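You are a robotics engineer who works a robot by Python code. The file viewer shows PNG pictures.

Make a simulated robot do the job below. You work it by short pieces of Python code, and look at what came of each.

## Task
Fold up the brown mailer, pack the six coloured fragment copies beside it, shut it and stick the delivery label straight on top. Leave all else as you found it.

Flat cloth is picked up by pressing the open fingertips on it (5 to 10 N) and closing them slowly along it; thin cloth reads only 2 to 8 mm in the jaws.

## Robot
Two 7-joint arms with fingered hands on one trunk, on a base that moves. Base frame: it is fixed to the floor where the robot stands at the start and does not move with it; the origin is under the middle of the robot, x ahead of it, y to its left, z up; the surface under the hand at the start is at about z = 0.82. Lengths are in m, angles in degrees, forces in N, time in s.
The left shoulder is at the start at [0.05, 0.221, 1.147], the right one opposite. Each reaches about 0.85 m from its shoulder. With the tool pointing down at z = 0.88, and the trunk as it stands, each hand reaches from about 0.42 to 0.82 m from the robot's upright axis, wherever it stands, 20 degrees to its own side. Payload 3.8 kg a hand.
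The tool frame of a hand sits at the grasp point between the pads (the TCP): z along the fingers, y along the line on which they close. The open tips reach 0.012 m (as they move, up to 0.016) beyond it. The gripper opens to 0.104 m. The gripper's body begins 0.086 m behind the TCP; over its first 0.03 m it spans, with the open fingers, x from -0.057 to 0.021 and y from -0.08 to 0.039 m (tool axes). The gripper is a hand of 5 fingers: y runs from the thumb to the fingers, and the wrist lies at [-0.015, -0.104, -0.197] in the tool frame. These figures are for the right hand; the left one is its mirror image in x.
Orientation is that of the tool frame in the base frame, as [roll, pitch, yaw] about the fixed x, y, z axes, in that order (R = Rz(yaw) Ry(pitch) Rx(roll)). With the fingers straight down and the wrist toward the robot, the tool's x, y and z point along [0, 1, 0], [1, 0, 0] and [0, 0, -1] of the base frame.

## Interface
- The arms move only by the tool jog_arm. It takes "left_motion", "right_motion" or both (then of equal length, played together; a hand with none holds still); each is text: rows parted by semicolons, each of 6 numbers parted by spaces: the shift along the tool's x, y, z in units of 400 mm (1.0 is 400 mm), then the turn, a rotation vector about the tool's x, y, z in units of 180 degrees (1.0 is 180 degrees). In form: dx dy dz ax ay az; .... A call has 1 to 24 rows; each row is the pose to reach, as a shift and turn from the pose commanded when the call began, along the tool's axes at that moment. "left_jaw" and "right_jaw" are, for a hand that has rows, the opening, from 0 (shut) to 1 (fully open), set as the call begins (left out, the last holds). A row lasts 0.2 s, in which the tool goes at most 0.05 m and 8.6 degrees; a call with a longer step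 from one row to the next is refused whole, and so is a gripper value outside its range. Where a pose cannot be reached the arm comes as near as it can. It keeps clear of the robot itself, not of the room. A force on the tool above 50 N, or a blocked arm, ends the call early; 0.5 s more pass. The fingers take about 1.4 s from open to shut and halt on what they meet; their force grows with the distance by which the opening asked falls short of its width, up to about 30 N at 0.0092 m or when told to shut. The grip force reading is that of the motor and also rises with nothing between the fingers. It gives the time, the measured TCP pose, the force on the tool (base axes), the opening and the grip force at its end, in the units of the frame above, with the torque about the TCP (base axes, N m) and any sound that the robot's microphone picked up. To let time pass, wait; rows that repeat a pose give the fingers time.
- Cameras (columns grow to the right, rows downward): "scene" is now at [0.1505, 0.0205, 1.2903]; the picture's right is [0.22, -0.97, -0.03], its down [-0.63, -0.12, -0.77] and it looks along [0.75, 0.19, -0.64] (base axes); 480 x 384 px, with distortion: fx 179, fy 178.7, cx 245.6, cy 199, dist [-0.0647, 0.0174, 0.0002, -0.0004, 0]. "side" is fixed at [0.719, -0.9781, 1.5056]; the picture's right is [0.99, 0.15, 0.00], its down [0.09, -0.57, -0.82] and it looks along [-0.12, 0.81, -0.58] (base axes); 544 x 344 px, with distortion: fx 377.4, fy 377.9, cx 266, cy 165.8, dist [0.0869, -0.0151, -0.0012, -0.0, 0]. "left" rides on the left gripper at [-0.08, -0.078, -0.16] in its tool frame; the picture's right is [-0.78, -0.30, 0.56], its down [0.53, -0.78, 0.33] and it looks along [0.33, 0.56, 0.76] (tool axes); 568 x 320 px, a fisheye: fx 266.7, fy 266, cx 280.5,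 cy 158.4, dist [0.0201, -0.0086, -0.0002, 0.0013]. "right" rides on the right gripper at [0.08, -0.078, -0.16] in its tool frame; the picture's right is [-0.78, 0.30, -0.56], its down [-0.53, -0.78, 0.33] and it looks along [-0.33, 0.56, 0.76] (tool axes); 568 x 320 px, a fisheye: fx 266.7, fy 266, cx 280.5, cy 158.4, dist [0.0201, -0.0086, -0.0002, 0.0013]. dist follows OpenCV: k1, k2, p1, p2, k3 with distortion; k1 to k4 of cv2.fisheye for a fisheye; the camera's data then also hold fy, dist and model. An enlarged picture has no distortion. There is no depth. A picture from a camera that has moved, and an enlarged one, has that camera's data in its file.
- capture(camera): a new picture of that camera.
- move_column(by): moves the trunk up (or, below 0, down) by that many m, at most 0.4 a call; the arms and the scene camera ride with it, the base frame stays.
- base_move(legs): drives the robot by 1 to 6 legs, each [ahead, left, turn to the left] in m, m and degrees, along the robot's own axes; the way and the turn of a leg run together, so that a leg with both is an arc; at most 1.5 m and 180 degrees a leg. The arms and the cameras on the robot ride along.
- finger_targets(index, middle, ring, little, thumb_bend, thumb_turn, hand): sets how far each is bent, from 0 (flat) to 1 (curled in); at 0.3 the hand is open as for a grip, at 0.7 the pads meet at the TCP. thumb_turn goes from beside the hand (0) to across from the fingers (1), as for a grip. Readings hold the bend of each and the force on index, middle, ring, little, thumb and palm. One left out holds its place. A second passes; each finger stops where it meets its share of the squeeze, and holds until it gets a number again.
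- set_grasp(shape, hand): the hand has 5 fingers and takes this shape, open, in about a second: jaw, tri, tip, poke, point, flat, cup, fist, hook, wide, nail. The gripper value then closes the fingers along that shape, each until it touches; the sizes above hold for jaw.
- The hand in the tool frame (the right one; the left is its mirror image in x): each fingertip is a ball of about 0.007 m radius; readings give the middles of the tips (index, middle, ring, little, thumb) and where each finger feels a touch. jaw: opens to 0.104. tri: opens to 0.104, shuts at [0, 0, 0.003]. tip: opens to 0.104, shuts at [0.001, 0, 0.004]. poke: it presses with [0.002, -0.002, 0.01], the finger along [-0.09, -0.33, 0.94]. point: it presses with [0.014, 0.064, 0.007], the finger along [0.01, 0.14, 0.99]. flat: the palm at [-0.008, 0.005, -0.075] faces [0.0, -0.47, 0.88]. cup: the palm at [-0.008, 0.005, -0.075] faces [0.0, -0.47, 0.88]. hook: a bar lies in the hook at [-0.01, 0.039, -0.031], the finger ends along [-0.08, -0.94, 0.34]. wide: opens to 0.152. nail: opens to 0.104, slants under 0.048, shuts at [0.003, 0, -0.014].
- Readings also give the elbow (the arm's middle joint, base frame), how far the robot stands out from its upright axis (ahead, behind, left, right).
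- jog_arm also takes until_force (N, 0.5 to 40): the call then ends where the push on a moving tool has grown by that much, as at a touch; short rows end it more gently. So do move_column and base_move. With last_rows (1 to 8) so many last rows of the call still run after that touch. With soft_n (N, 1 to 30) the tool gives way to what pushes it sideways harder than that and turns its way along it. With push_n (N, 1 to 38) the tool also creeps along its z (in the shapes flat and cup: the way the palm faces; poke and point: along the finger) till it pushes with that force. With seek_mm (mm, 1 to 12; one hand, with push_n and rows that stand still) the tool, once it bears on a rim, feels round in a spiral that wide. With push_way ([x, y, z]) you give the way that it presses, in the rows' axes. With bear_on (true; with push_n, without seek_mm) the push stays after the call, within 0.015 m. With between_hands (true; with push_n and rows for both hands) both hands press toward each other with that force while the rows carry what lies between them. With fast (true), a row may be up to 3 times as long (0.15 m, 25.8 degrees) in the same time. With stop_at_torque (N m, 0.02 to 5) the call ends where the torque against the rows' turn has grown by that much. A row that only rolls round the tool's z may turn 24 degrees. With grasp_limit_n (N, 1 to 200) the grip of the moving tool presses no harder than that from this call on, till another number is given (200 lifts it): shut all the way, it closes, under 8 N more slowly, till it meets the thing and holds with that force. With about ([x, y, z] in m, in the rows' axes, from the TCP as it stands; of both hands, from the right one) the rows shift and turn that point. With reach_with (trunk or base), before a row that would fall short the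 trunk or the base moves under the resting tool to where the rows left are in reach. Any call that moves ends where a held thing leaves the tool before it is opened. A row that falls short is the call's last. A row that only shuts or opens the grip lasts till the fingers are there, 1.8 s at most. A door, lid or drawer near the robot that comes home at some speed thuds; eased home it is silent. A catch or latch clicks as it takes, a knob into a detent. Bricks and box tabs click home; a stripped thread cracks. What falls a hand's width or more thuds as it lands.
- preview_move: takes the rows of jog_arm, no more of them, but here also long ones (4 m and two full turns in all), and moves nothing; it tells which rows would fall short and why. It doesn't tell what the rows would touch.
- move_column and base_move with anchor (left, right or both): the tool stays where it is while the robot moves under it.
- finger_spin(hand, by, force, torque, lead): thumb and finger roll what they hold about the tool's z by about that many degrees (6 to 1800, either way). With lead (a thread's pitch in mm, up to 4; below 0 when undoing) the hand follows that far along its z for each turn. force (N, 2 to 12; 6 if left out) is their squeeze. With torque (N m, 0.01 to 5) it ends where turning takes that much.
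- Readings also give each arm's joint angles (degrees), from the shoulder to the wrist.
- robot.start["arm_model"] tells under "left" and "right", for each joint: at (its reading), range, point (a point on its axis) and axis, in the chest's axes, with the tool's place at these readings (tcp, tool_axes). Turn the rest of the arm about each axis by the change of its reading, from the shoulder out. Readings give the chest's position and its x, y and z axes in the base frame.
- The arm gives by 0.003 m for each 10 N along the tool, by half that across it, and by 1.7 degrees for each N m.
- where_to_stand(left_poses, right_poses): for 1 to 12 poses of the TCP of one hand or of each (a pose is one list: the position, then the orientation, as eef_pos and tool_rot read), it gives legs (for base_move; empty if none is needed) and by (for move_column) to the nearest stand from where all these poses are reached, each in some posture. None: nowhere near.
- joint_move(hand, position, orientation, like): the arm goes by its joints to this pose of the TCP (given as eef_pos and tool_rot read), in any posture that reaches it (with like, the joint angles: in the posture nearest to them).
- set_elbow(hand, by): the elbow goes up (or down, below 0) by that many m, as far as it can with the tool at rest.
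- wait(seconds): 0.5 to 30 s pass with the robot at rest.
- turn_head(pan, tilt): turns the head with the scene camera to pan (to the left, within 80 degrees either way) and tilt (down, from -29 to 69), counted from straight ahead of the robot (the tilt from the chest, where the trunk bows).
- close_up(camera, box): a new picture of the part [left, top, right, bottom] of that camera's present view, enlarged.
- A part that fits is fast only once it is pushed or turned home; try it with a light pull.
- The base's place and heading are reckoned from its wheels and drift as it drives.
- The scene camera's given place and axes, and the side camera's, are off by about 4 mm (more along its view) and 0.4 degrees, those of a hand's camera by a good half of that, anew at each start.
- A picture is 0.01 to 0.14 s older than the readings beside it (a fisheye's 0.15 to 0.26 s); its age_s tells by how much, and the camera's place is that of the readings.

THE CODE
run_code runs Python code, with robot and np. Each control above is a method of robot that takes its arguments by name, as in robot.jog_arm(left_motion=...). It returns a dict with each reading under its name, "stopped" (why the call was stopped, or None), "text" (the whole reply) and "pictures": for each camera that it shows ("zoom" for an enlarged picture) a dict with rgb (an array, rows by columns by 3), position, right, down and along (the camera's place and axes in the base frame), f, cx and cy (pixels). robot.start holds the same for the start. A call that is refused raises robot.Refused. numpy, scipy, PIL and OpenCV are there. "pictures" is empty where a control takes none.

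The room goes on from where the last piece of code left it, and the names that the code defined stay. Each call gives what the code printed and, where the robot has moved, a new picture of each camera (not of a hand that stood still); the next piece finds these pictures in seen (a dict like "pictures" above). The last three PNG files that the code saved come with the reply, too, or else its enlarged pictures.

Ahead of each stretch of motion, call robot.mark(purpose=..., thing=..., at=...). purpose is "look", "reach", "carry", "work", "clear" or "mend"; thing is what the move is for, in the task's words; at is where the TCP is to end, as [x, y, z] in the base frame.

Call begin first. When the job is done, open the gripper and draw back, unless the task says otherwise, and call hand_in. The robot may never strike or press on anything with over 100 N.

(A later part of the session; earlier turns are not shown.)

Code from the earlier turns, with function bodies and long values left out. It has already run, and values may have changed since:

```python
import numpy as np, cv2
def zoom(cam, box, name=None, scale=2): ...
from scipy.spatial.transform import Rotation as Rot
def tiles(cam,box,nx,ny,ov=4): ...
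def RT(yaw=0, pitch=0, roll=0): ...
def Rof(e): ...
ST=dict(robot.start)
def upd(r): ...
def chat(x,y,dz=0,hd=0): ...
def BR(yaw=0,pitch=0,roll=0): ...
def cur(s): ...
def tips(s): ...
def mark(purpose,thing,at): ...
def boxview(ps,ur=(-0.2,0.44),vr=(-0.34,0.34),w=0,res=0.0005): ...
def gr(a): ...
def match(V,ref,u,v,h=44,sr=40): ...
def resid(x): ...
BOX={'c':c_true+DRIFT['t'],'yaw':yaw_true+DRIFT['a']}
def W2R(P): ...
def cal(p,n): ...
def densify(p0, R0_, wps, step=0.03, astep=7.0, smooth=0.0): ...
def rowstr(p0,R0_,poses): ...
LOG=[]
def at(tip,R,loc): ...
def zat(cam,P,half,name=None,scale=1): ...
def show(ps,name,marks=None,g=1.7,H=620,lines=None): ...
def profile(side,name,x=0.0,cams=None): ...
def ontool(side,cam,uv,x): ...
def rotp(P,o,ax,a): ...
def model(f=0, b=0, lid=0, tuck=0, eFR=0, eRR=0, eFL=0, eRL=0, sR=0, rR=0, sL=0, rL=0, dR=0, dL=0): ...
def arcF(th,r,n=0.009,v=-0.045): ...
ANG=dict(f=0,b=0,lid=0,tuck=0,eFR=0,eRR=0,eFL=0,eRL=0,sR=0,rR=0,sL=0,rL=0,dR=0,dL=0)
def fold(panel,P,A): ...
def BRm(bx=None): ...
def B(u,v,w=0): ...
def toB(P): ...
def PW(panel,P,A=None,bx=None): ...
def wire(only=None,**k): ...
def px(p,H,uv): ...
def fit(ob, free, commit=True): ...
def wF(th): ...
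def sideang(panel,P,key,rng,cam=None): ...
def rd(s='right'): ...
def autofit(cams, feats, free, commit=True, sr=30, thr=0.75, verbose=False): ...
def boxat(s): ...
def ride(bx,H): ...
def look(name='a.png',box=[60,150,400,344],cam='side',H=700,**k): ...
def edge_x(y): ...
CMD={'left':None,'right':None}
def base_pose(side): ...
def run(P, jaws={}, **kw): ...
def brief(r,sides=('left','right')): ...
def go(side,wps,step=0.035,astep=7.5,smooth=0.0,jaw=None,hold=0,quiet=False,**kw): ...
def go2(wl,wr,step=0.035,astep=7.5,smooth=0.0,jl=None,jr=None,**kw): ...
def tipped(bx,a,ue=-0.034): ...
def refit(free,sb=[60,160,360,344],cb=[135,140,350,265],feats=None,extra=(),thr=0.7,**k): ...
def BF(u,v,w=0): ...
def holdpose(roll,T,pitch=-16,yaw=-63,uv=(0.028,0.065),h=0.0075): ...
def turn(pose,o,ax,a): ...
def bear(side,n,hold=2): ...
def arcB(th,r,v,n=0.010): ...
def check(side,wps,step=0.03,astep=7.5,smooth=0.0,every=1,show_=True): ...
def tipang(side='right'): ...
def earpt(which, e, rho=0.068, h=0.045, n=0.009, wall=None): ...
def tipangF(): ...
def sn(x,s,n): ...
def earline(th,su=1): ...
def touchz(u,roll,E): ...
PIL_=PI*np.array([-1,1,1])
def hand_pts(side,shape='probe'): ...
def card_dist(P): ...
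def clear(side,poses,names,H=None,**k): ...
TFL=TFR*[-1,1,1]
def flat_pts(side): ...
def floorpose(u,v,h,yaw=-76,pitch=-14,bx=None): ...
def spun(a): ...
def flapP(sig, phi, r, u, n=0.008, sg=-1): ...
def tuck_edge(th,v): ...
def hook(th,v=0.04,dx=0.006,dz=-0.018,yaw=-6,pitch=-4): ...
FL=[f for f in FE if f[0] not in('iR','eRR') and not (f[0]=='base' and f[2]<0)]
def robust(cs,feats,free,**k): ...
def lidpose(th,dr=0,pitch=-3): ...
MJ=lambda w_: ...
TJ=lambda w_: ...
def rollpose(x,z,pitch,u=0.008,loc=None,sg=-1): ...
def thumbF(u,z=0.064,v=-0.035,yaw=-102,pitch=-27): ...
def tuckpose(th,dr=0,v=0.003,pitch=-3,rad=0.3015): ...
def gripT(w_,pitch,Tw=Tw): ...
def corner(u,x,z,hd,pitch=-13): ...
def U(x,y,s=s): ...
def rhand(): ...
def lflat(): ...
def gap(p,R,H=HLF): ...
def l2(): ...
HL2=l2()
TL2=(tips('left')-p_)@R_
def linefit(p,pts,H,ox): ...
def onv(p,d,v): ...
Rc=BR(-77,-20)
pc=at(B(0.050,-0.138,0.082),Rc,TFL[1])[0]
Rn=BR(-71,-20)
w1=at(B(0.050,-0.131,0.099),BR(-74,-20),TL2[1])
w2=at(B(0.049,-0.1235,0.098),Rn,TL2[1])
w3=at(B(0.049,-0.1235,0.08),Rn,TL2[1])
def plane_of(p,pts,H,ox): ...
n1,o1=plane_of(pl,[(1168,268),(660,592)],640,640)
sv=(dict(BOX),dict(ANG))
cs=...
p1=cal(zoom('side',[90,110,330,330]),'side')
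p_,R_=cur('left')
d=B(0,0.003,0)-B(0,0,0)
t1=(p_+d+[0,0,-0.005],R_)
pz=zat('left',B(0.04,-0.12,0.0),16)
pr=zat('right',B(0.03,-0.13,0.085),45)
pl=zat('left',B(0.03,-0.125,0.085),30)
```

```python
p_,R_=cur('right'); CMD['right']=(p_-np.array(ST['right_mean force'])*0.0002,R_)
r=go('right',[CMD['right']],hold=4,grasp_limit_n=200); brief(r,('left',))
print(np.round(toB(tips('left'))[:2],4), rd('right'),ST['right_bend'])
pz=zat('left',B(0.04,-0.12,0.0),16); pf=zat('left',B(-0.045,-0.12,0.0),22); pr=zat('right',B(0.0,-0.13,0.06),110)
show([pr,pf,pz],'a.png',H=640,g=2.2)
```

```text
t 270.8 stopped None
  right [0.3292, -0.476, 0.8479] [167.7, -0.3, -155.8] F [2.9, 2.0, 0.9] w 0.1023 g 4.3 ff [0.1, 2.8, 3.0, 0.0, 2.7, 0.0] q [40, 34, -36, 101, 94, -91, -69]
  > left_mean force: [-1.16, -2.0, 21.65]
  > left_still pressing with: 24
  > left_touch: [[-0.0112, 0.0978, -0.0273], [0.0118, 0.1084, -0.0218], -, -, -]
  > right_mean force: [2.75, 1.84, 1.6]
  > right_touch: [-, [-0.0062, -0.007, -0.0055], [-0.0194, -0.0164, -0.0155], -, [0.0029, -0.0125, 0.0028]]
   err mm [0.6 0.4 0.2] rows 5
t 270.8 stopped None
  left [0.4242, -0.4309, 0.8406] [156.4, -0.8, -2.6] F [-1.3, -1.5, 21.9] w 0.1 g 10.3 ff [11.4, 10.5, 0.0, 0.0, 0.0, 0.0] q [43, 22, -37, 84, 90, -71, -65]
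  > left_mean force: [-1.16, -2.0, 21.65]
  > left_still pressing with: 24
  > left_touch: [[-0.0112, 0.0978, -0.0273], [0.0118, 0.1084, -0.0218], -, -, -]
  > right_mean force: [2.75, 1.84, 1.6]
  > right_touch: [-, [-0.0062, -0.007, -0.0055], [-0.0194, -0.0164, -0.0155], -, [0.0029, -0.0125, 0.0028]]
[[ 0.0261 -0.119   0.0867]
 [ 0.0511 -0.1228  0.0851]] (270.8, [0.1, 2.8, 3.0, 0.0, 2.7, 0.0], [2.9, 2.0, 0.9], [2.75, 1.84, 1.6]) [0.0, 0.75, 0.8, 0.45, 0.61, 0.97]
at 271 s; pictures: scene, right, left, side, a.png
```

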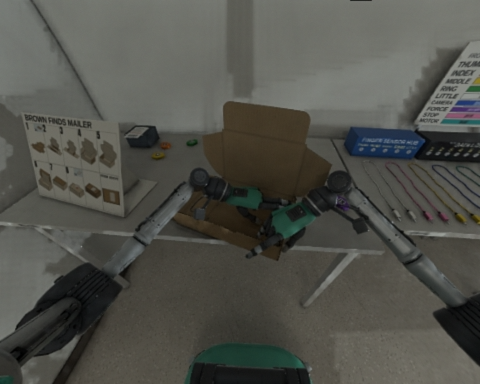

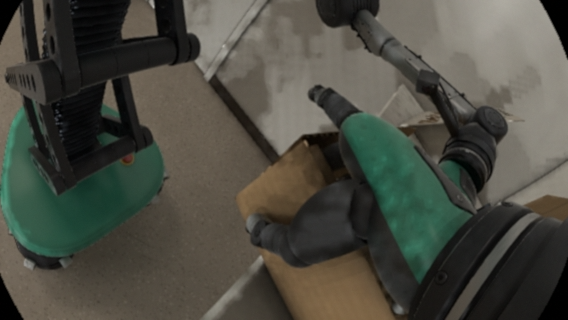

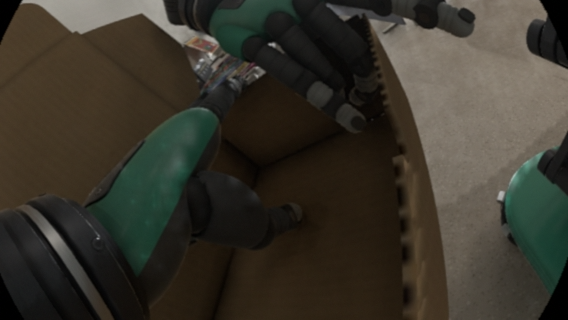

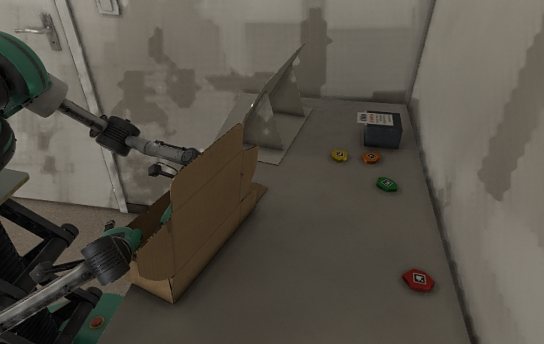

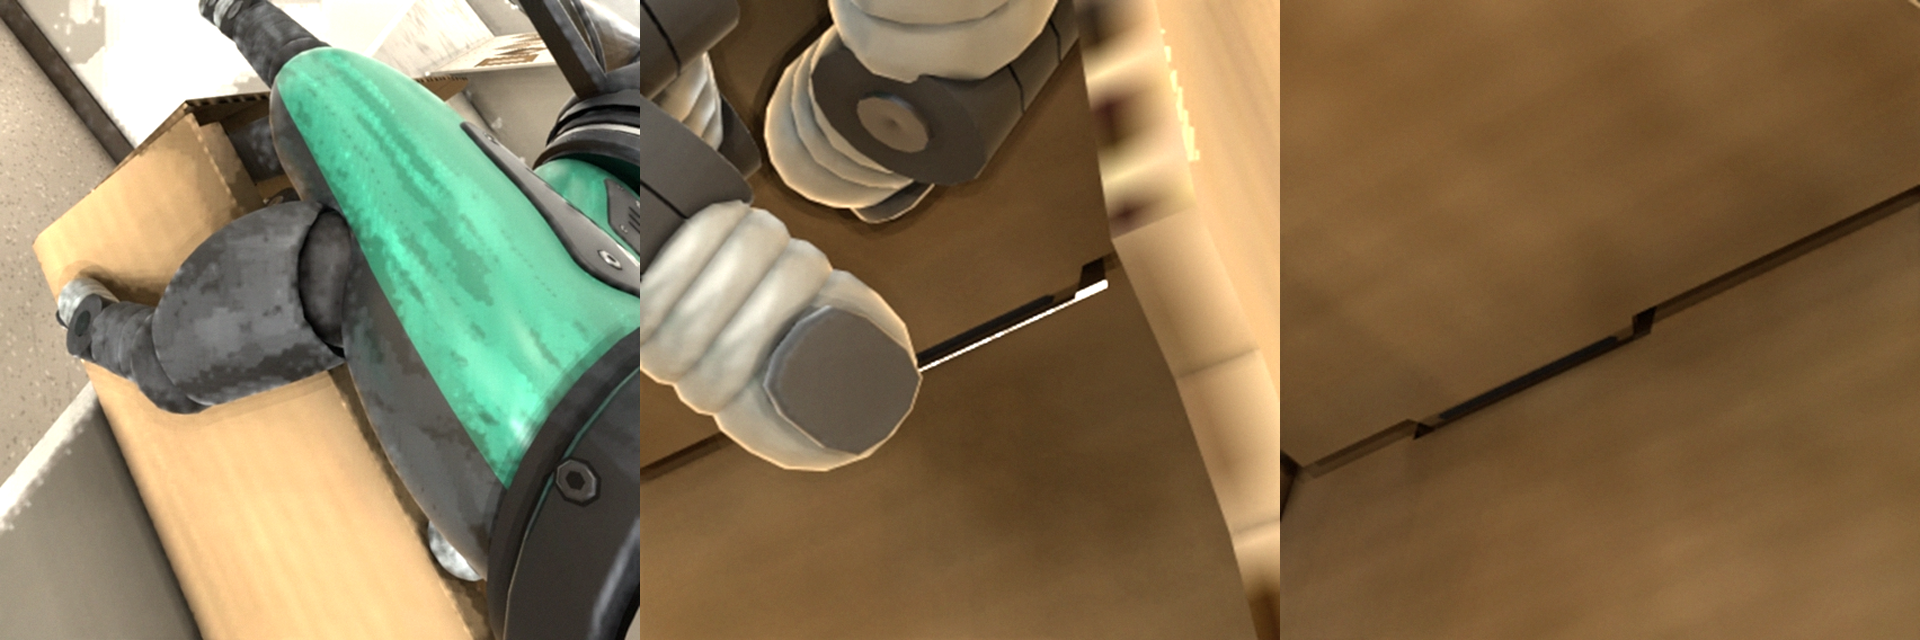

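```python
r=upd(robot.finger_targets(hand='right',middle=0.86,ring=0.88,thumb_bend=0.66)); brief(r); LOG.append(r['text'])
print(np.round(toB(tips('left'))[:2],4), rd('right'),ST['right_bend'])
pz=zat('left',B(0.04,-0.12,0.0),16); pf=zat('left',B(-0.045,-0.12,0.0),22); pr=zat('right',B(0.0,-0.13,0.06),110)
show([pr,pf,pz],'a.png',H=640,g=2.2)
```

```text
t 272.1 stopped None
  left [0.4234, -0.4306, 0.8382] [156.4, -0.7, -2.4] F [-2.0, -2.3, 22.6] w 0.101 g 11.3 ff [11.5, 10.2, 0.1, 0.1, 1.4, 0.0] q [43, 21, -37, 84, 90, -71, -65]
  right [0.3283, -0.4739, 0.8484] [167.8, -0.6, -155.5] F [2.0, 4.0, 0.7] w 0.1034 g 10.7 ff [0.0, 7.6, 5.7, 0.0, 8.6, 0.1] q [40, 34, -36, 101, 94, -91, -69]
  > left_mean force: [-1.12, -2.59, 22.11]
  > left_still pressing with: 24
  > left_touch: [[-0.0119, 0.0994, -0.0296], [0.0106, 0.1078, -0.0253], -, -, [-0.0029, -0.0109, 0.0117]]
  > right_mean force: [1.6, 3.94, 0.66]
  > right_touch: [-, [-0.0058, -0.0091, -0.0025], [-0.0201, -0.0201, -0.0183], -, [0.004, -0.0143, 0.0055]]
[[ 0.0246 -0.1197  0.0866]
 [ 0.0508 -0.1228  0.0858]] (272.1, [0.0, 7.6, 5.7, 0.0, 8.6, 0.1], [2.0, 4.0, 0.7], [1.6, 3.94, 0.66]) [0.0, 0.76, 0.81, 0.45, 0.67, 0.97]
at 272 s; pictures: scene, side, a.png
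```

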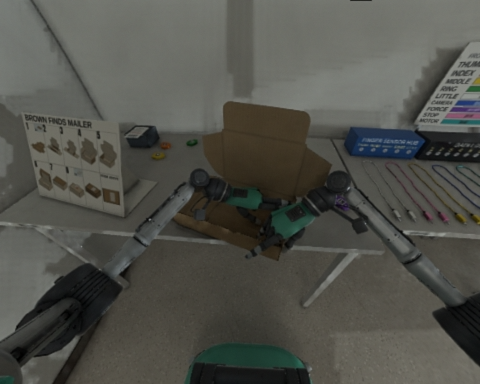

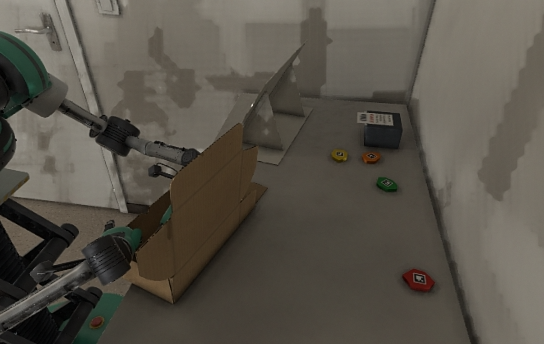

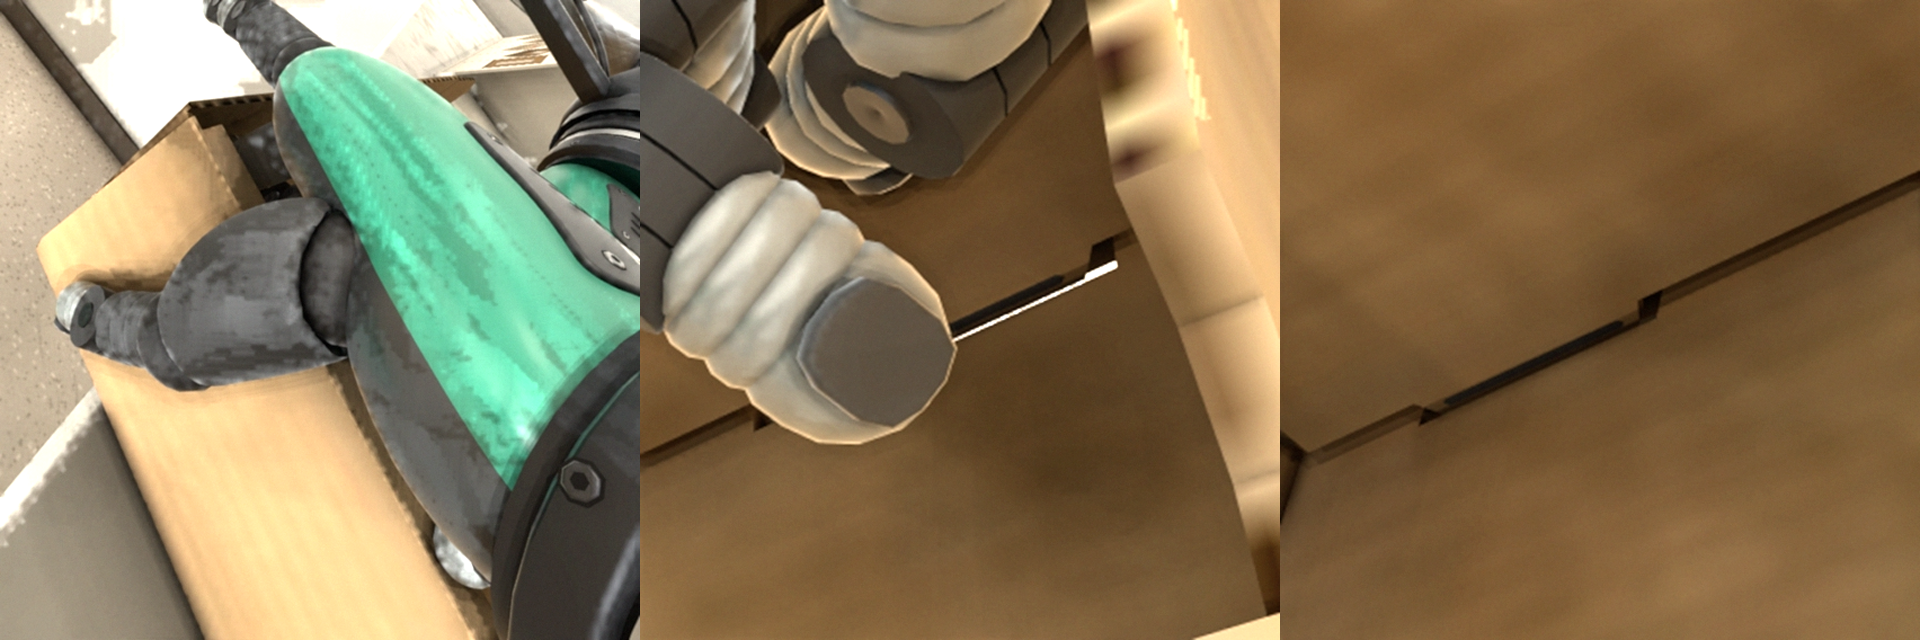

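```python
import re
for i,t in enumerate(LOG):
    for l in t.split('\n'):
        if re.search('click|sound|heard|thud|microph',l): print(i,len(LOG),l)
print(list(robot.start.keys()))
print(LOG[-1])
pz=zat('left',B(0.06,-0.12,0.0),9); pq=zat('left',B(0.08,-0.12,0.07),25);
pz2=zat('side',B(0.08,-0.13,0.04),35)
show([pz,pq,pz2],'a.png',H=640,g=2.3)
```

```text
['stopped', 'text', 'time_s', 'left_eef_pos', 'left_tool_rot', 'left_wrist_force', 'left_wrist_torque', 'left_width', 'left_grasp_force', 'left_shape', 'left_bend', 'left_finger forces', 'left_fingertips', 'left_joint angles', 'left_elbow', 'right_eef_pos', 'right_tool_rot', 'right_wrist_force', 'right_wrist_torque', 'right_width', 'right_grasp_force', 'right_shape', 'right_bend', 'right_finger forces', 'right_fingertips', 'right_joint angles', 'right_elbow', 'trunk travel left (down, up)', 'robot x, y, heading', 'stands out', 'chest position', 'chest axes', 'head pan, tilt', 'pictures', 'arm_model']
time_s: 272.1
left_eef_pos: [0.4234, -0.4306, 0.8382]
left_tool_rot: [156.4, -0.7, -2.4]
left_wrist_force: [-2.0, -2.3, 22.6]
left_mean force: [-1.12, -2.59, 22.11]
left_still pressing with: 24
left_wrist_torque: [-1.61, 0.02, -0.08]
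left_width: 0.101
left_grasp_force: 11.3
left_shape: fingers
left_bend: [0.0, 0.0, 0.95, 0.96, 0.7, 1.0]
left_finger forces: [11.5, 10.2, 0.1, 0.1, 1.4, 0.0]
left_fingertips: [[-0.0123, 0.1017, -0.0328], [0.0114, 0.1117, -0.0272], [0.0254, -0.0152, -0.054], [0.0411, -0.0157, -0.059], [-0.0001, -0.0082, 0.0028]]
left_touch: [[-0.0119, 0.0994, -0.0296], [0.0106, 0.1078, -0.0253], -, -, [-0.0029, -0.0109, 0.0117]]
left_joint angles: [43.0, 21.4, -37.0, 84.3, 89.7, -71.0, -64.6]
left_elbow: [0.1642, -0.0969, 0.9322]
right_eef_pos: [0.3283, -0.4739, 0.8484]
right_tool_rot: [167.8, -0.6, -155.5]
right_wrist_force: [2.0, 4.0, 0.7]
right_mean force: [1.6, 3.94, 0.66]
right_wrist_torque: [-0.2, 0.07, 0.22]
right_width: 0.1034
right_grasp_force: 10.7
right_shape: fingers
right_bend: [0.0, 0.76, 0.81, 0.45, 0.67, 0.97]
right_finger forces: [0.0, 7.6, 5.7, 0.0, 8.6, 0.1]
right_fingertips: [[0.0118, 0.0971, -0.0246], [-0.0096, -0.0046, -0.0076], [-0.0252, -0.0138, -0.0217], [-0.0428, 0.0415, -0.0125], [0.0077, -0.018, 0.0055]]
right_touch: [-, [-0.0058, -0.0091, -0.0025], [-0.0201, -0.0201, -0.0183], -, [0.004, -0.0143, 0.0055]]
right_joint angles: [39.9, 34.0, -36.5, 101.1, 93.9, -90.7, -68.7]
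right_elbow: [0.138, -0.7794, 0.9456]
trunk travel left (down, up): [-0.226, 0.23]
robot x, y, heading: [-0.0655, -0.4099, 0.4]
stands out: [0.563, 0.355, 0.389, 0.448]
chest position: [-0.0577, -0.4093, 1.1541]
chest axes: [[0.9905, 0.0035, -0.1374], [-0.0037, 1.0, -0.0007], [0.1374, 0.0012, 0.9905]]
head pan, tilt: [2.9, 37.9]
at 272 s; pictures: none, as the robot has not moved
```

View /workdir/runs/start0/a.png

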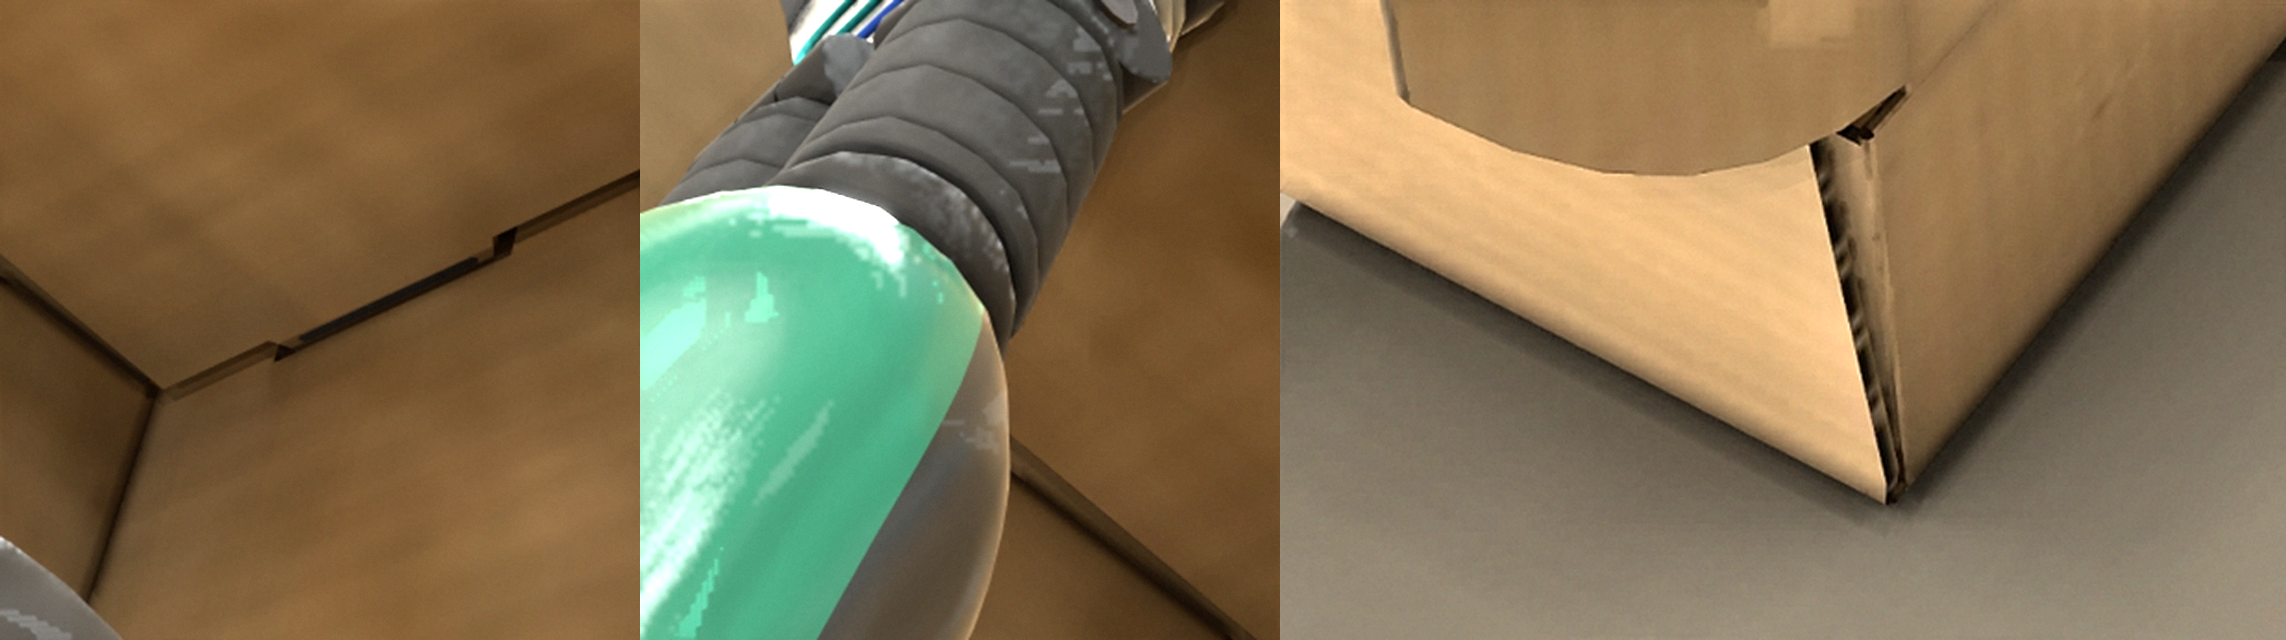

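```python
p_,R_=cur('left'); Rc=BR(-71,-20); pc=p_+[0,0,-0.006]; CMD['left']=(pc,Rc)
loc=np.array([0,0.107,-0.030]); tip=pc+Rc@loc
w=at(tip+(B(0,0.001,0)-B(0,0,0)),BR(-73,-10),loc)
r=go('left',[w],astep=3.5,hold=7,push_n=34,push_way=[float(x) for x in Rc.T@np.array([0,0,-1.])],bear_on=True)
print(np.round(toB(tips('left')),4), rd('right'))
pz=zat('left',B(0.04,-0.12,0.0),16); pf=zat('left',B(-0.045,-0.12,0.0),22); pr=zat('right',B(0.0,-0.13,0.06),110)
show([pr,pf,pz],'a.png',H=640,g=2.2)
```

```text
t 273.0 stopped stopped in row 3 (left hand): the held thing left the tool; the commanded pose is now the measured one
  left [0.428, -0.4319, 0.846] [156.2, -1.4, -3.4] F [-0.2, -3.7, 11.6] w 0.0964 g 5.9 ff [6.3, 5.9, 0.0, 0.0, 0.1, 0.0] q [44, 21, -37, 84, 90, -72, -65]
  > left_touch: [[-0.0129, 0.0953, -0.0244], [0.0109, 0.1033, -0.0183], -, -, -]
  > right_touch: [-, [-0.0053, -0.0092, -0.0033], [-0.0208, -0.0203, -0.0185], -, [0.0037, -0.0143, 0.0059]]
   err mm [  0.3 -11.9  -2.9] rows 10
[[ 0.0263 -0.1192  0.0876]
 [ 0.0515 -0.121   0.0873]
 [ 0.0276  0.0022  0.0677]
 [ 0.0417  0.0094  0.0724]
 [ 0.0139 -0.0325  0.0169]] (273.0, [0.0, 6.5, 5.5, 0.0, 8.6, 0.1], [0.8, 4.0, 0.6], [1.6, 3.94, 0.66])
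at 273 s; pictures: scene, left, side, a.png
```

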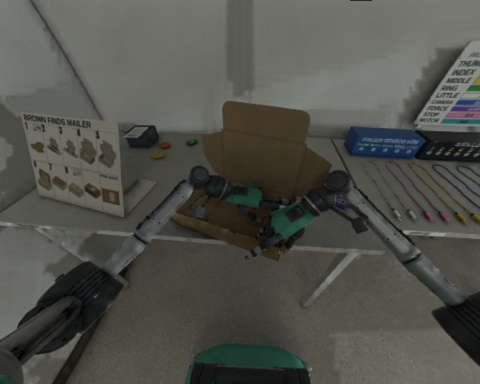

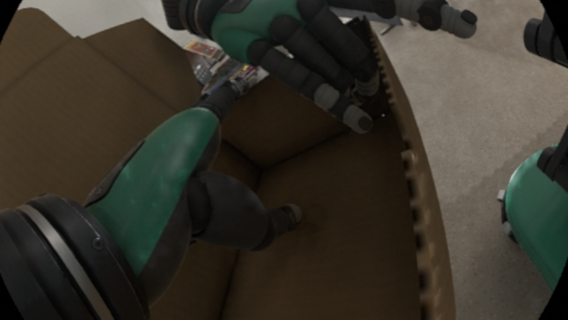

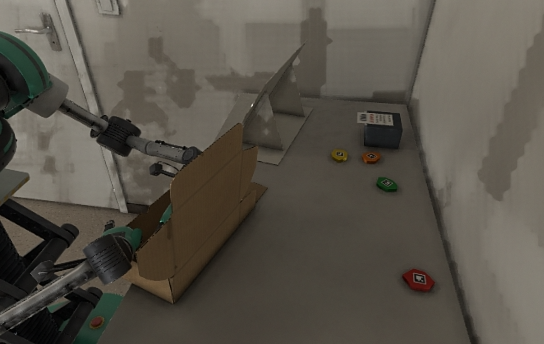

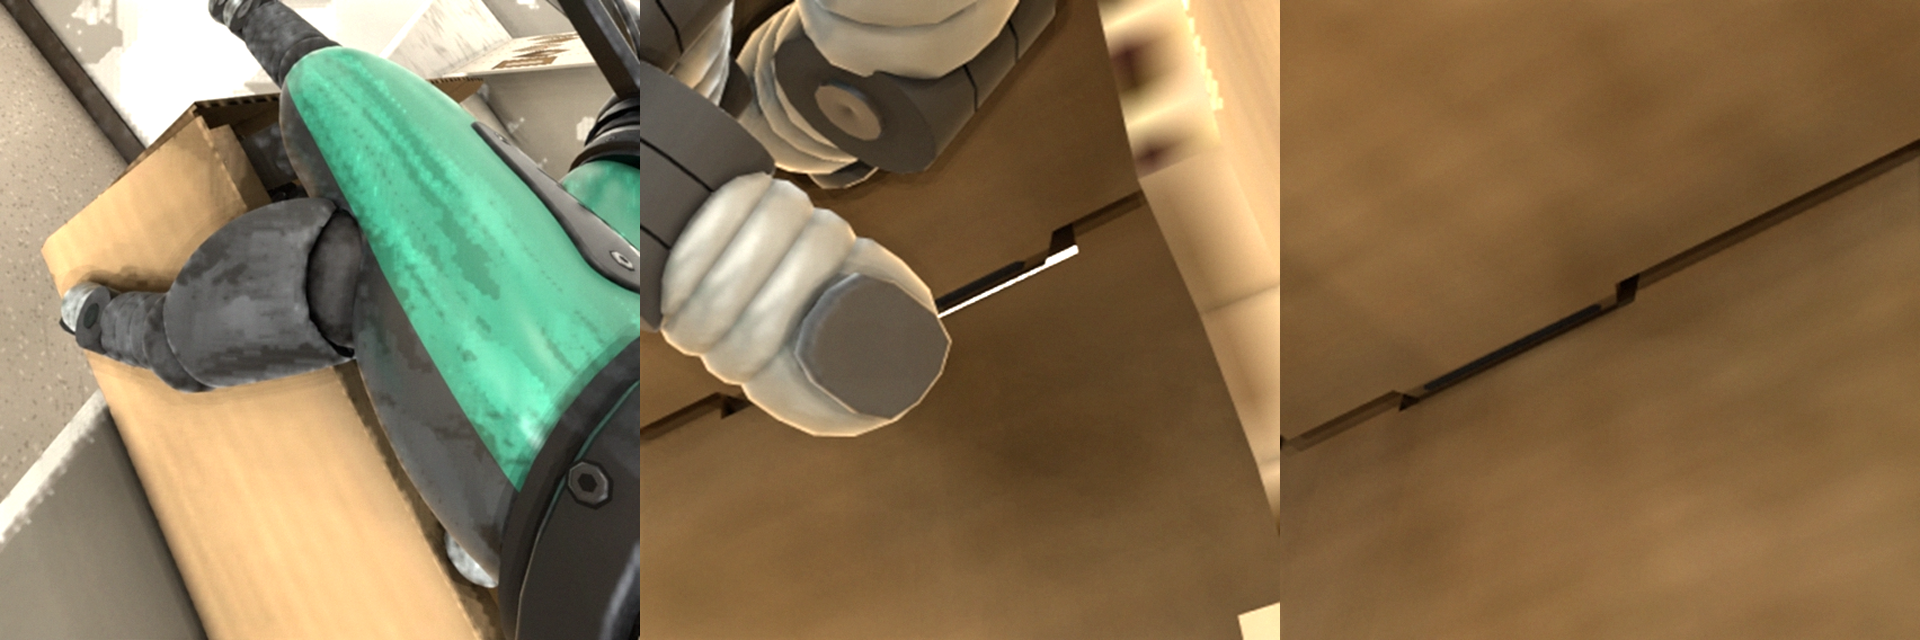

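```python
p_,R_=cur('left'); Rc=BR(-72,-22); pc=p_+[0,0,-0.004]; CMD['left']=(pc,Rc)
loc=np.array([0,0.103,-0.025]); tip=pc+Rc@loc
w=at(tip+(B(0,0.001,0)-B(0,0,0)),BR(-74,-9),loc)
r=go('left',[w],astep=4.5,hold=7,push_n=34,push_way=[float(x) for x in Rc.T@np.array([0,0,-1.])],bear_on=True)
print(np.round(toB(tips('left')),4), rd('right'))
pz=zat('left',B(0.04,-0.12,0.0),16); pf=zat('left',B(-0.045,-0.12,0.0),22); pr=zat('right',B(0.0,-0.13,0.06),110)
show([pr,pf,pz],'a.png',H=640,g=2.2)
```

```text
t 275.5 stopped None
  left [0.4334, -0.4149, 0.8467] [165.8, -1.9, -5.4] F [-0.7, -2.4, 27.7] w 0.1073 g 13.8 ff [13.4, 14.8, 0.0, 0.0, 0.0, 0.0] q [49, 22, -41, 84, 85, -76, -61]
  > left_mean force: [-2.32, -3.6, 26.32]
  > left_still pressing with: 34
  > left_touch: [[-0.0124, 0.1057, -0.0346], [0.0107, 0.1116, -0.0323], -, -, -]
  > right_mean force: [2.75, 2.97, -1.1]
  > right_touch: [-, [-0.0052, -0.0089, -0.0023], [-0.0202, -0.0194, -0.0181], -, [0.0037, -0.0137, 0.0061]]
  > heard: click, click
   err mm [  0.9   4.7 -16.3] rows 10
[[ 0.0267 -0.115   0.087 ]
 [ 0.0524 -0.1202  0.088 ]
 [ 0.0295  0.012   0.0739]
 [ 0.0439  0.0179  0.0792]
 [ 0.0126 -0.0136  0.0189]] (275.5, [0.1, 6.7, 5.5, 0.0, 9.2, 0.0], [2.3, 1.6, -1.4], [2.75, 2.97, -1.1])
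at 276 s; pictures: scene, left, side, a.png
```

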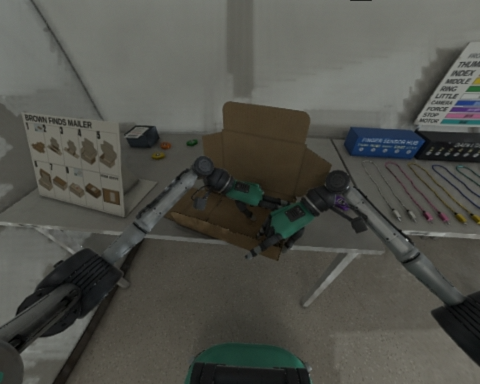

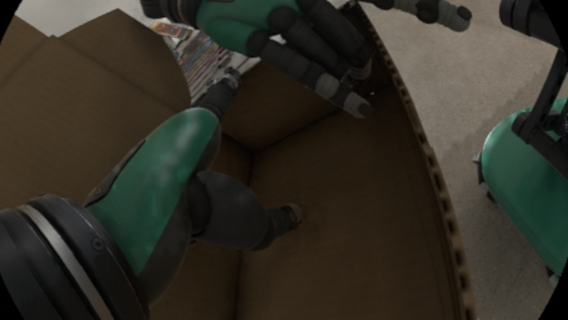

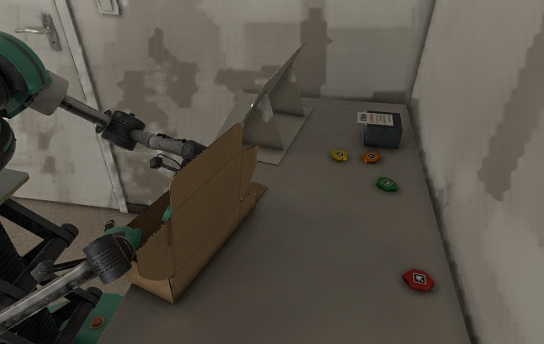

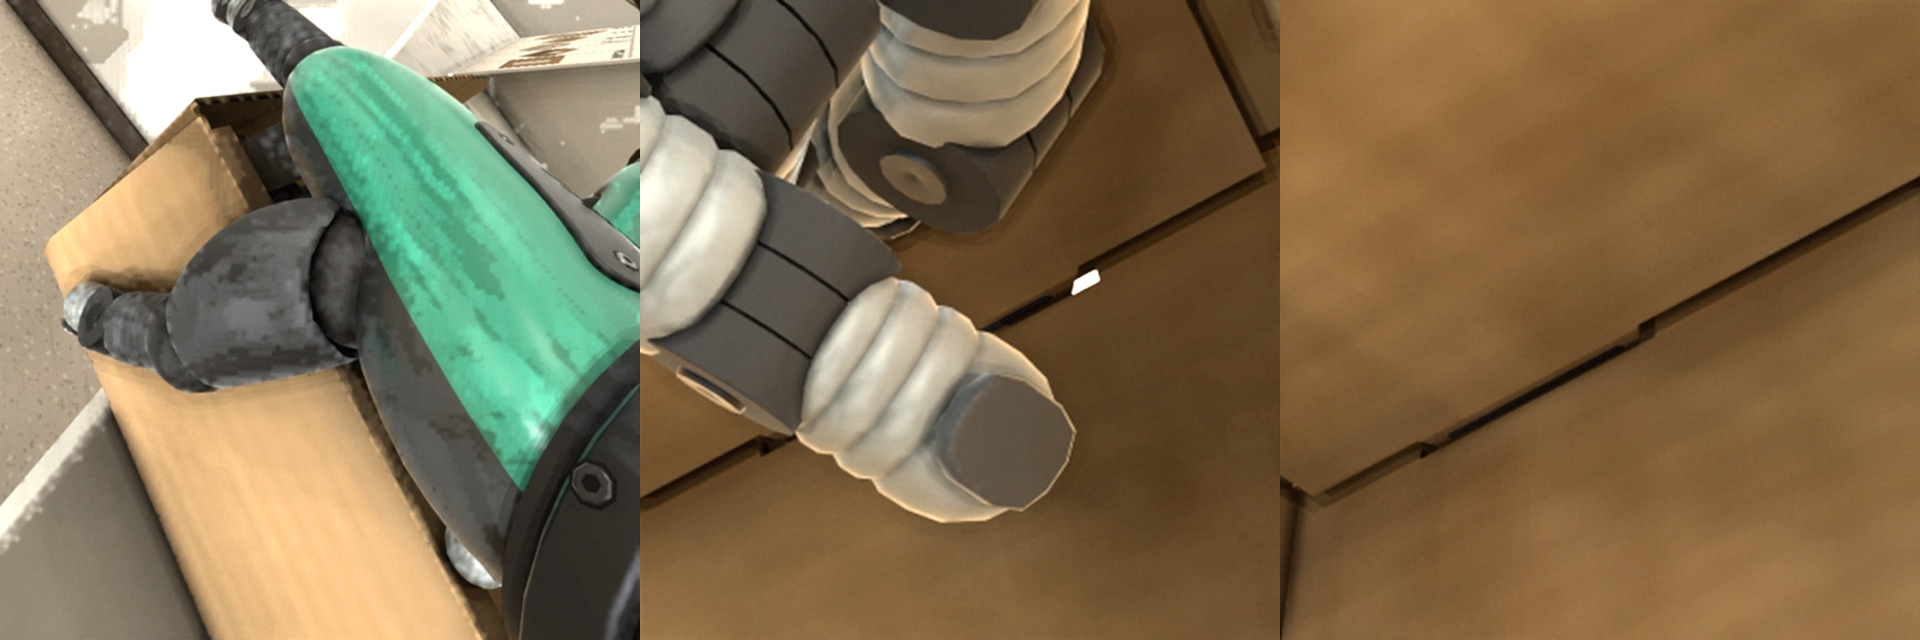

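```python
NB={'c':np.array([0.463,-0.385,0.8222]),'yaw':10.0,'pitch':0,'roll':0}
def NBp(u,v,w=0): return NB['c']+Rot.from_euler('z',NB['yaw'],degrees=True).apply([u,v,w])
p_,R_=cur('left'); Rc=BR(-74,-9); pc=p_+[0,0,-0.008]; CMD['left']=(pc,Rc)
w1=(pc+[0,0,0.035]+(B(0,0.008,0)-B(0,0,0)),BR(-73,-6),0.02)
w2=at(B(0.01,-0.02,0.145),BR(-64,6),TL2[0])
w3=at(NBp(0.0,0.24,0.13),RT(-62,26),PIL_)
ps=densify(pc,Rc,[w1,w2,w3],0.045,8,1.0)
for q in ps[:5]: print(gap(*q,H=HL2),end=' ')
RH=rhand(); print()
clear('left',ps,['lid','back','dL','dR','tuck','front','eFL','eRL','base'],H=HL2)
o=check('left',[w1,w2,w3],step=0.045)
```

```text
(np.float64(0.035), 3, 24) (np.float64(0.029), 5, 25) (np.float64(0.029), 0, 25) (np.float64(0.038), 0, 24) (np.float64(0.061), 0, 24) 
  tip [ 0.029 -0.107  0.068] box 0.020(11) card 0.241(15) table 0.024(17)
  tip [ 0.026 -0.095  0.087] box 0.025(11) card 0.235(15) table 0.046(17)
  tip [ 0.023 -0.073  0.106] box 0.034(12) card 0.230(15) table 0.072(17)
  tip [ 0.016 -0.044  0.127] box 0.044(1) card 0.221(15) table 0.100(17)
  tip [ 0.005 -0.011  0.139] box 0.055(1) card 0.213(15) table 0.119(17)
  tip [-0.009  0.025  0.142] box 0.054(17) card 0.200(15) table 0.128(17)
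  tip [-0.025  0.064  0.139] box 0.053(17) card 0.186(15) table 0.128(1)
  tip [-0.042  0.103  0.137] box 0.059(17) card 0.176(15) table 0.125(1)
  tip [-0.06   0.143  0.134] box 0.052(0) card 0.156(13) table 0.122(1)
  tip [-0.078  0.183  0.131] box 0.049(0) card 0.131(11) table 0.118(1)
  tip [-0.096  0.224  0.129] box 0.056(1) card 0.102(11) table 0.116(1)
left 11 rows; max err 0.0 0.0 qmin [  54.   21.  -43.   84.   80. -105.  -55.] qmax [ 63.  62. -31. 102.  82. -80. -33.]
  preview: every row is in reach | left fingertips at the last pose, as now bent (base frame): [[0.424, -0.16, 0.951], [0.448, -0.156, 0.943], [0.407, -0.053, 1.018], [0.422, -0.046, 1.023], [0.377, -0.047, 0.964]]
at 276 s; pictures: scene, side
```

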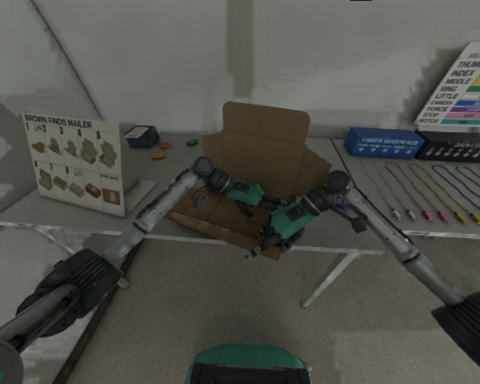

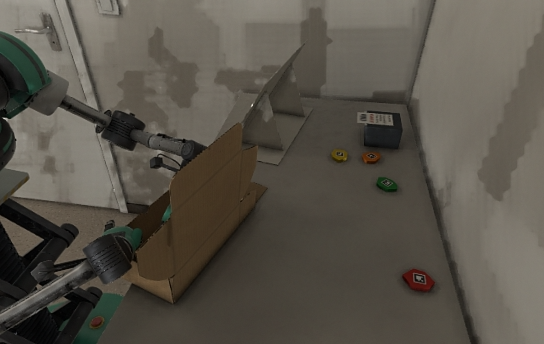

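```python
w1=(pc+[0,0,0.048],BR(-74,-9),0.025)
mark('clear','right end wall of the mailer',w3[0])
r=go('left',[w1,w2,w3],step=0.045,astep=8,smooth=0.7); brief(r,('right',))
cs=[[cal(t,'side') for t in tiles('side',[90,110,330,330],3,3)],[cal(t,'scene') for t in tiles('scene',[150,90,340,260],3,3)]]
ob=robust(cs,FL,['x','y','yaw','b'],thr=0.6)
p1=cal(zoom('side',[90,110,330,330]),'side'); p2=cal(zoom('scene',[150,100,340,270]),'scene')
show([p1,p2],'a.png',lines=wire(),H=700)
print(np.round(toB(tips('right')),3))
```

```text
t 278.3 stopped None
  left [0.3819, -0.0569, 0.9637] [-154.3, -1.0, 28.3] F [0.0, 0.7, 0.6] w 0.0917 g 0.1 ff [0.0, 0.0, 0.0, 0.1, 0.0, 0.0] q [53, 64, -28, 104, 81, -103, -34]
  > right_touch: [-, [-0.006, -0.0106, -0.0034], [-0.0236, -0.0283, -0.0311], -, [0.0031, -0.0141, 0.0047]]
   err mm [-4.5  1.1 -9. ] rows 11
t 278.3 stopped None
  right [0.3288, -0.4747, 0.8471] [167.9, -0.8, -155.5] F [-0.1, 0.3, 0.6] w 0.1029 g 8.1 ff [0.1, 7.8, 0.3, 0.1, 7.9, 0.0] q [40, 34, -37, 101, 94, -91, -68]
  > right_touch: [-, [-0.006, -0.0106, -0.0034], [-0.0236, -0.0283, -0.0311], -, [0.0031, -0.0141, 0.0047]]
8 features
fit {'c': array([ 0.4492, -0.4085,  0.8222]), 'yaw': -18.51, 'pitch': 0.0, 'roll': 0.0} {'b': 92.5} res [ 3.1  8.1  1.1  5.   6.5 22.   7.5  9.2]
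fit {'c': array([ 0.4492, -0.4085,  0.8222]), 'yaw': -18.51, 'pitch': 0.0, 'roll': 0.0} {'b': 92.5} res [ 3.1  8.1  1.1  5.   6.5 22.   7.5  9.2]
fit {'c': array([ 0.4469, -0.4111,  0.8222]), 'yaw': -18.74, 'pitch': 0.0, 'roll': 0.0} {'b': 92.9} res [0.9 3.8 4.3 3.6 3.8 9.8 5.7]
fit {'c': array([ 0.4395, -0.4085,  0.8222]), 'yaw': -20.56, 'pitch': 0.0, 'roll': 0.0} {'b': 89.2} res [1.1 2.5 5.2 0.9 0.8 3.2]
fit {'c': array([ 0.4376, -0.4085,  0.8222]), 'yaw': -20.93, 'pitch': 0.0, 'roll': 0.0} {'b': 88.4} res [1.9 1.7 1.4 0.6 2.3]
[[-0.15  -0.046  0.069]
 [-0.067 -0.098  0.031]
 [-0.038 -0.1    0.052]
 [-0.075 -0.043  0.045]
 [-0.072 -0.118  0.016]]
at 278 s; pictures: scene, left, side, a.png
```

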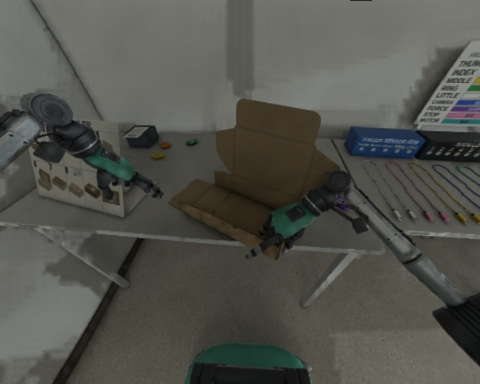

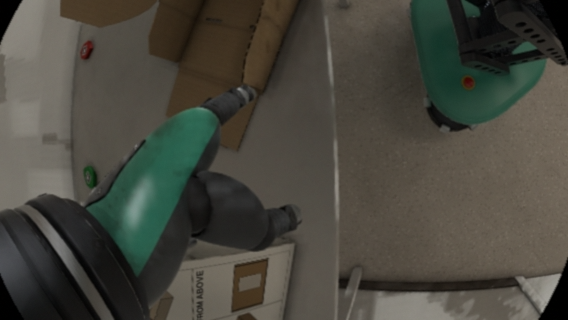

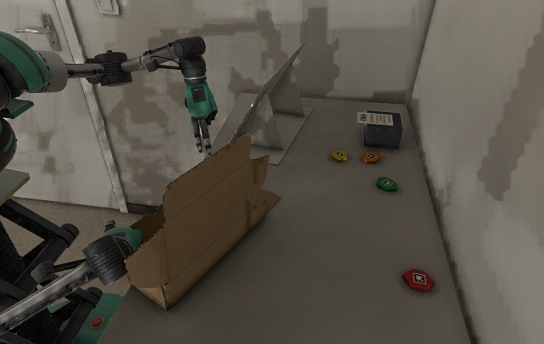

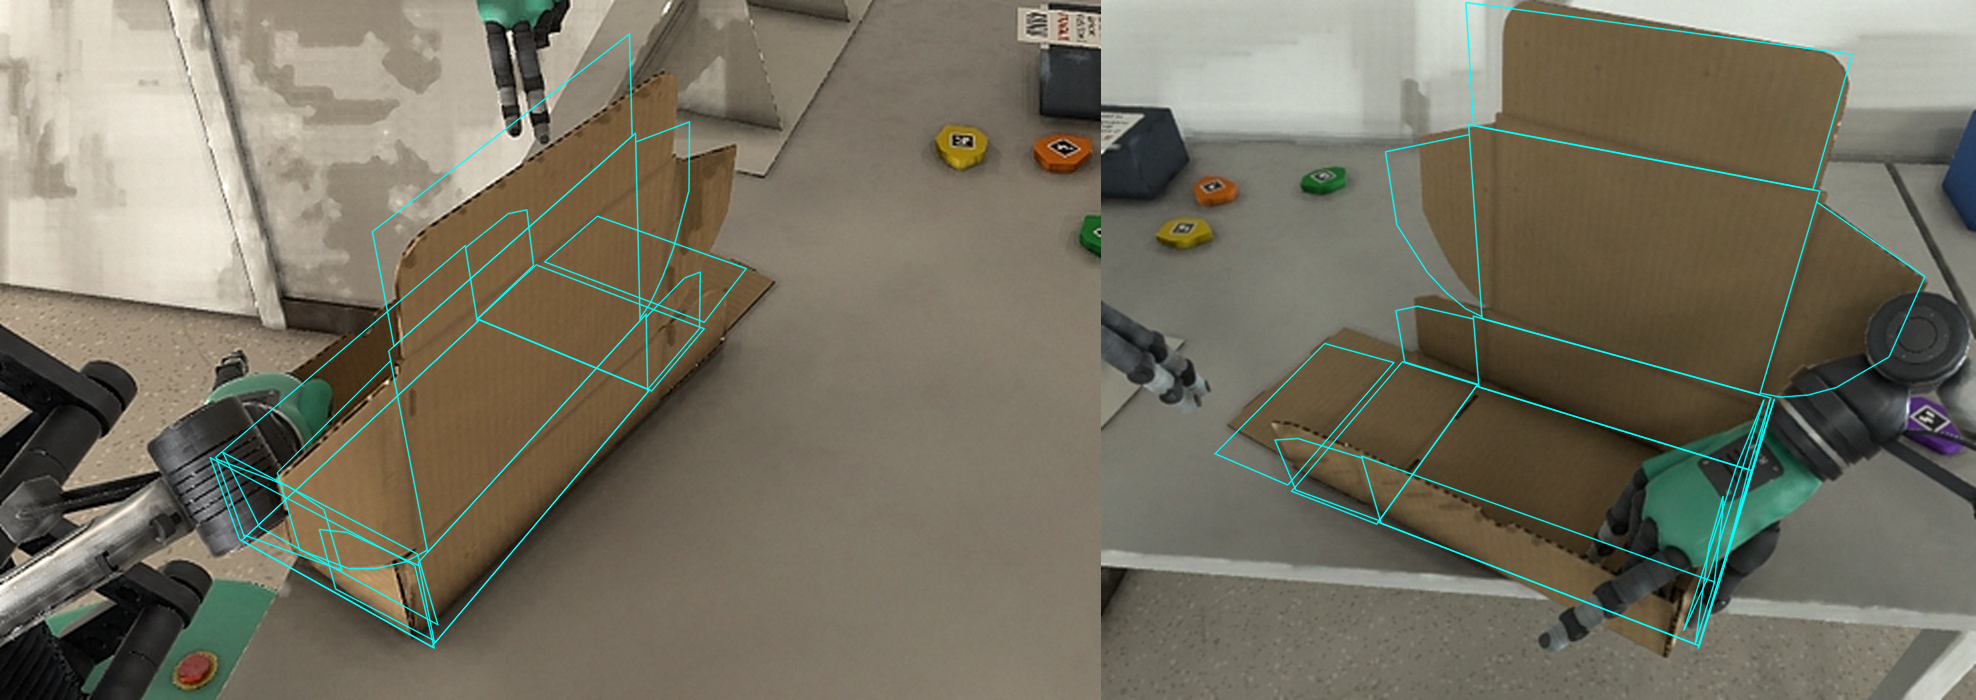

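```python
def pick(p,H,ox,x,y):
    s=H/p['rgb'].shape[0]; return np.array([(x-ox+.5)/s-.5,(y+.5)/s-.5])
ob=[(p1,pick(p1,700,0,775,283),'iL',(0.079,0.297)),(p1,pick(p1,700,0,736,145),'dL',(0.3003,0.1904)),(p1,pick(p1,700,0,418,636),'base',(0.085,-0.130,-0.002)),
    (p2,pick(p2,700,1101,1228,427),'iL',(-0.079,0.297)),(p2,pick(p2,700,1101,1342,328),'iL',(0.079,0.297)),(p2,pick(p2,700,1101,1420,136),'dL',(0.3003,0.1904)),
    (p2,pick(p2,700,1101,1668,657),'base',(-0.085,-0.130,-0.002)),(p2,pick(p2,700,1101,1826,192),'lid',(0.3322,-0.1182))]
fit(ob,['x','y','z','yaw','pitch','roll','b'])
ob=robust(cs,FL,['x','y','z','yaw','pitch','roll','b'],thr=0.6)
pl=cal(zoom('left',[130,0,330,170]),'left')
show([p1,p2],'a.png',lines=wire(),H=700); show([pl],'b.png',lines=wire(),H=700)
print(np.round(toB(tips('right')),3))
```

```text
fit {'c': array([ 0.4403, -0.4002,  0.8186]), 'yaw': -26.91, 'pitch': -0.26, 'roll': 0.02} {'b': 82.1} res [0.8 0.8 4.  1.2 1.1 1.6 1.1 1.2]
13 features
fit {'c': array([ 0.4403, -0.4008,  0.8192]), 'yaw': -27.04, 'pitch': 0.85, 'roll': 0.07} {'b': 84.0} res [3.7 3.9 2.2 1.3 0.1 1.4 0.9 1.4 0.3 0.4 1.1 1.2 0.9]
fit {'c': array([ 0.4403, -0.4008,  0.8192]), 'yaw': -27.04, 'pitch': 0.85, 'roll': 0.07} {'b': 84.0} res [3.7 3.9 2.2 1.3 0.1 1.4 0.9 1.4 0.3 0.4 1.1 1.2 0.9]
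[[-0.144 -0.069  0.07 ]
 [-0.055 -0.113  0.034]
 [-0.027 -0.112  0.055]
 [-0.069 -0.059  0.047]
 [-0.058 -0.133  0.018]]
at 278 s; pictures: a.png, b.png
```

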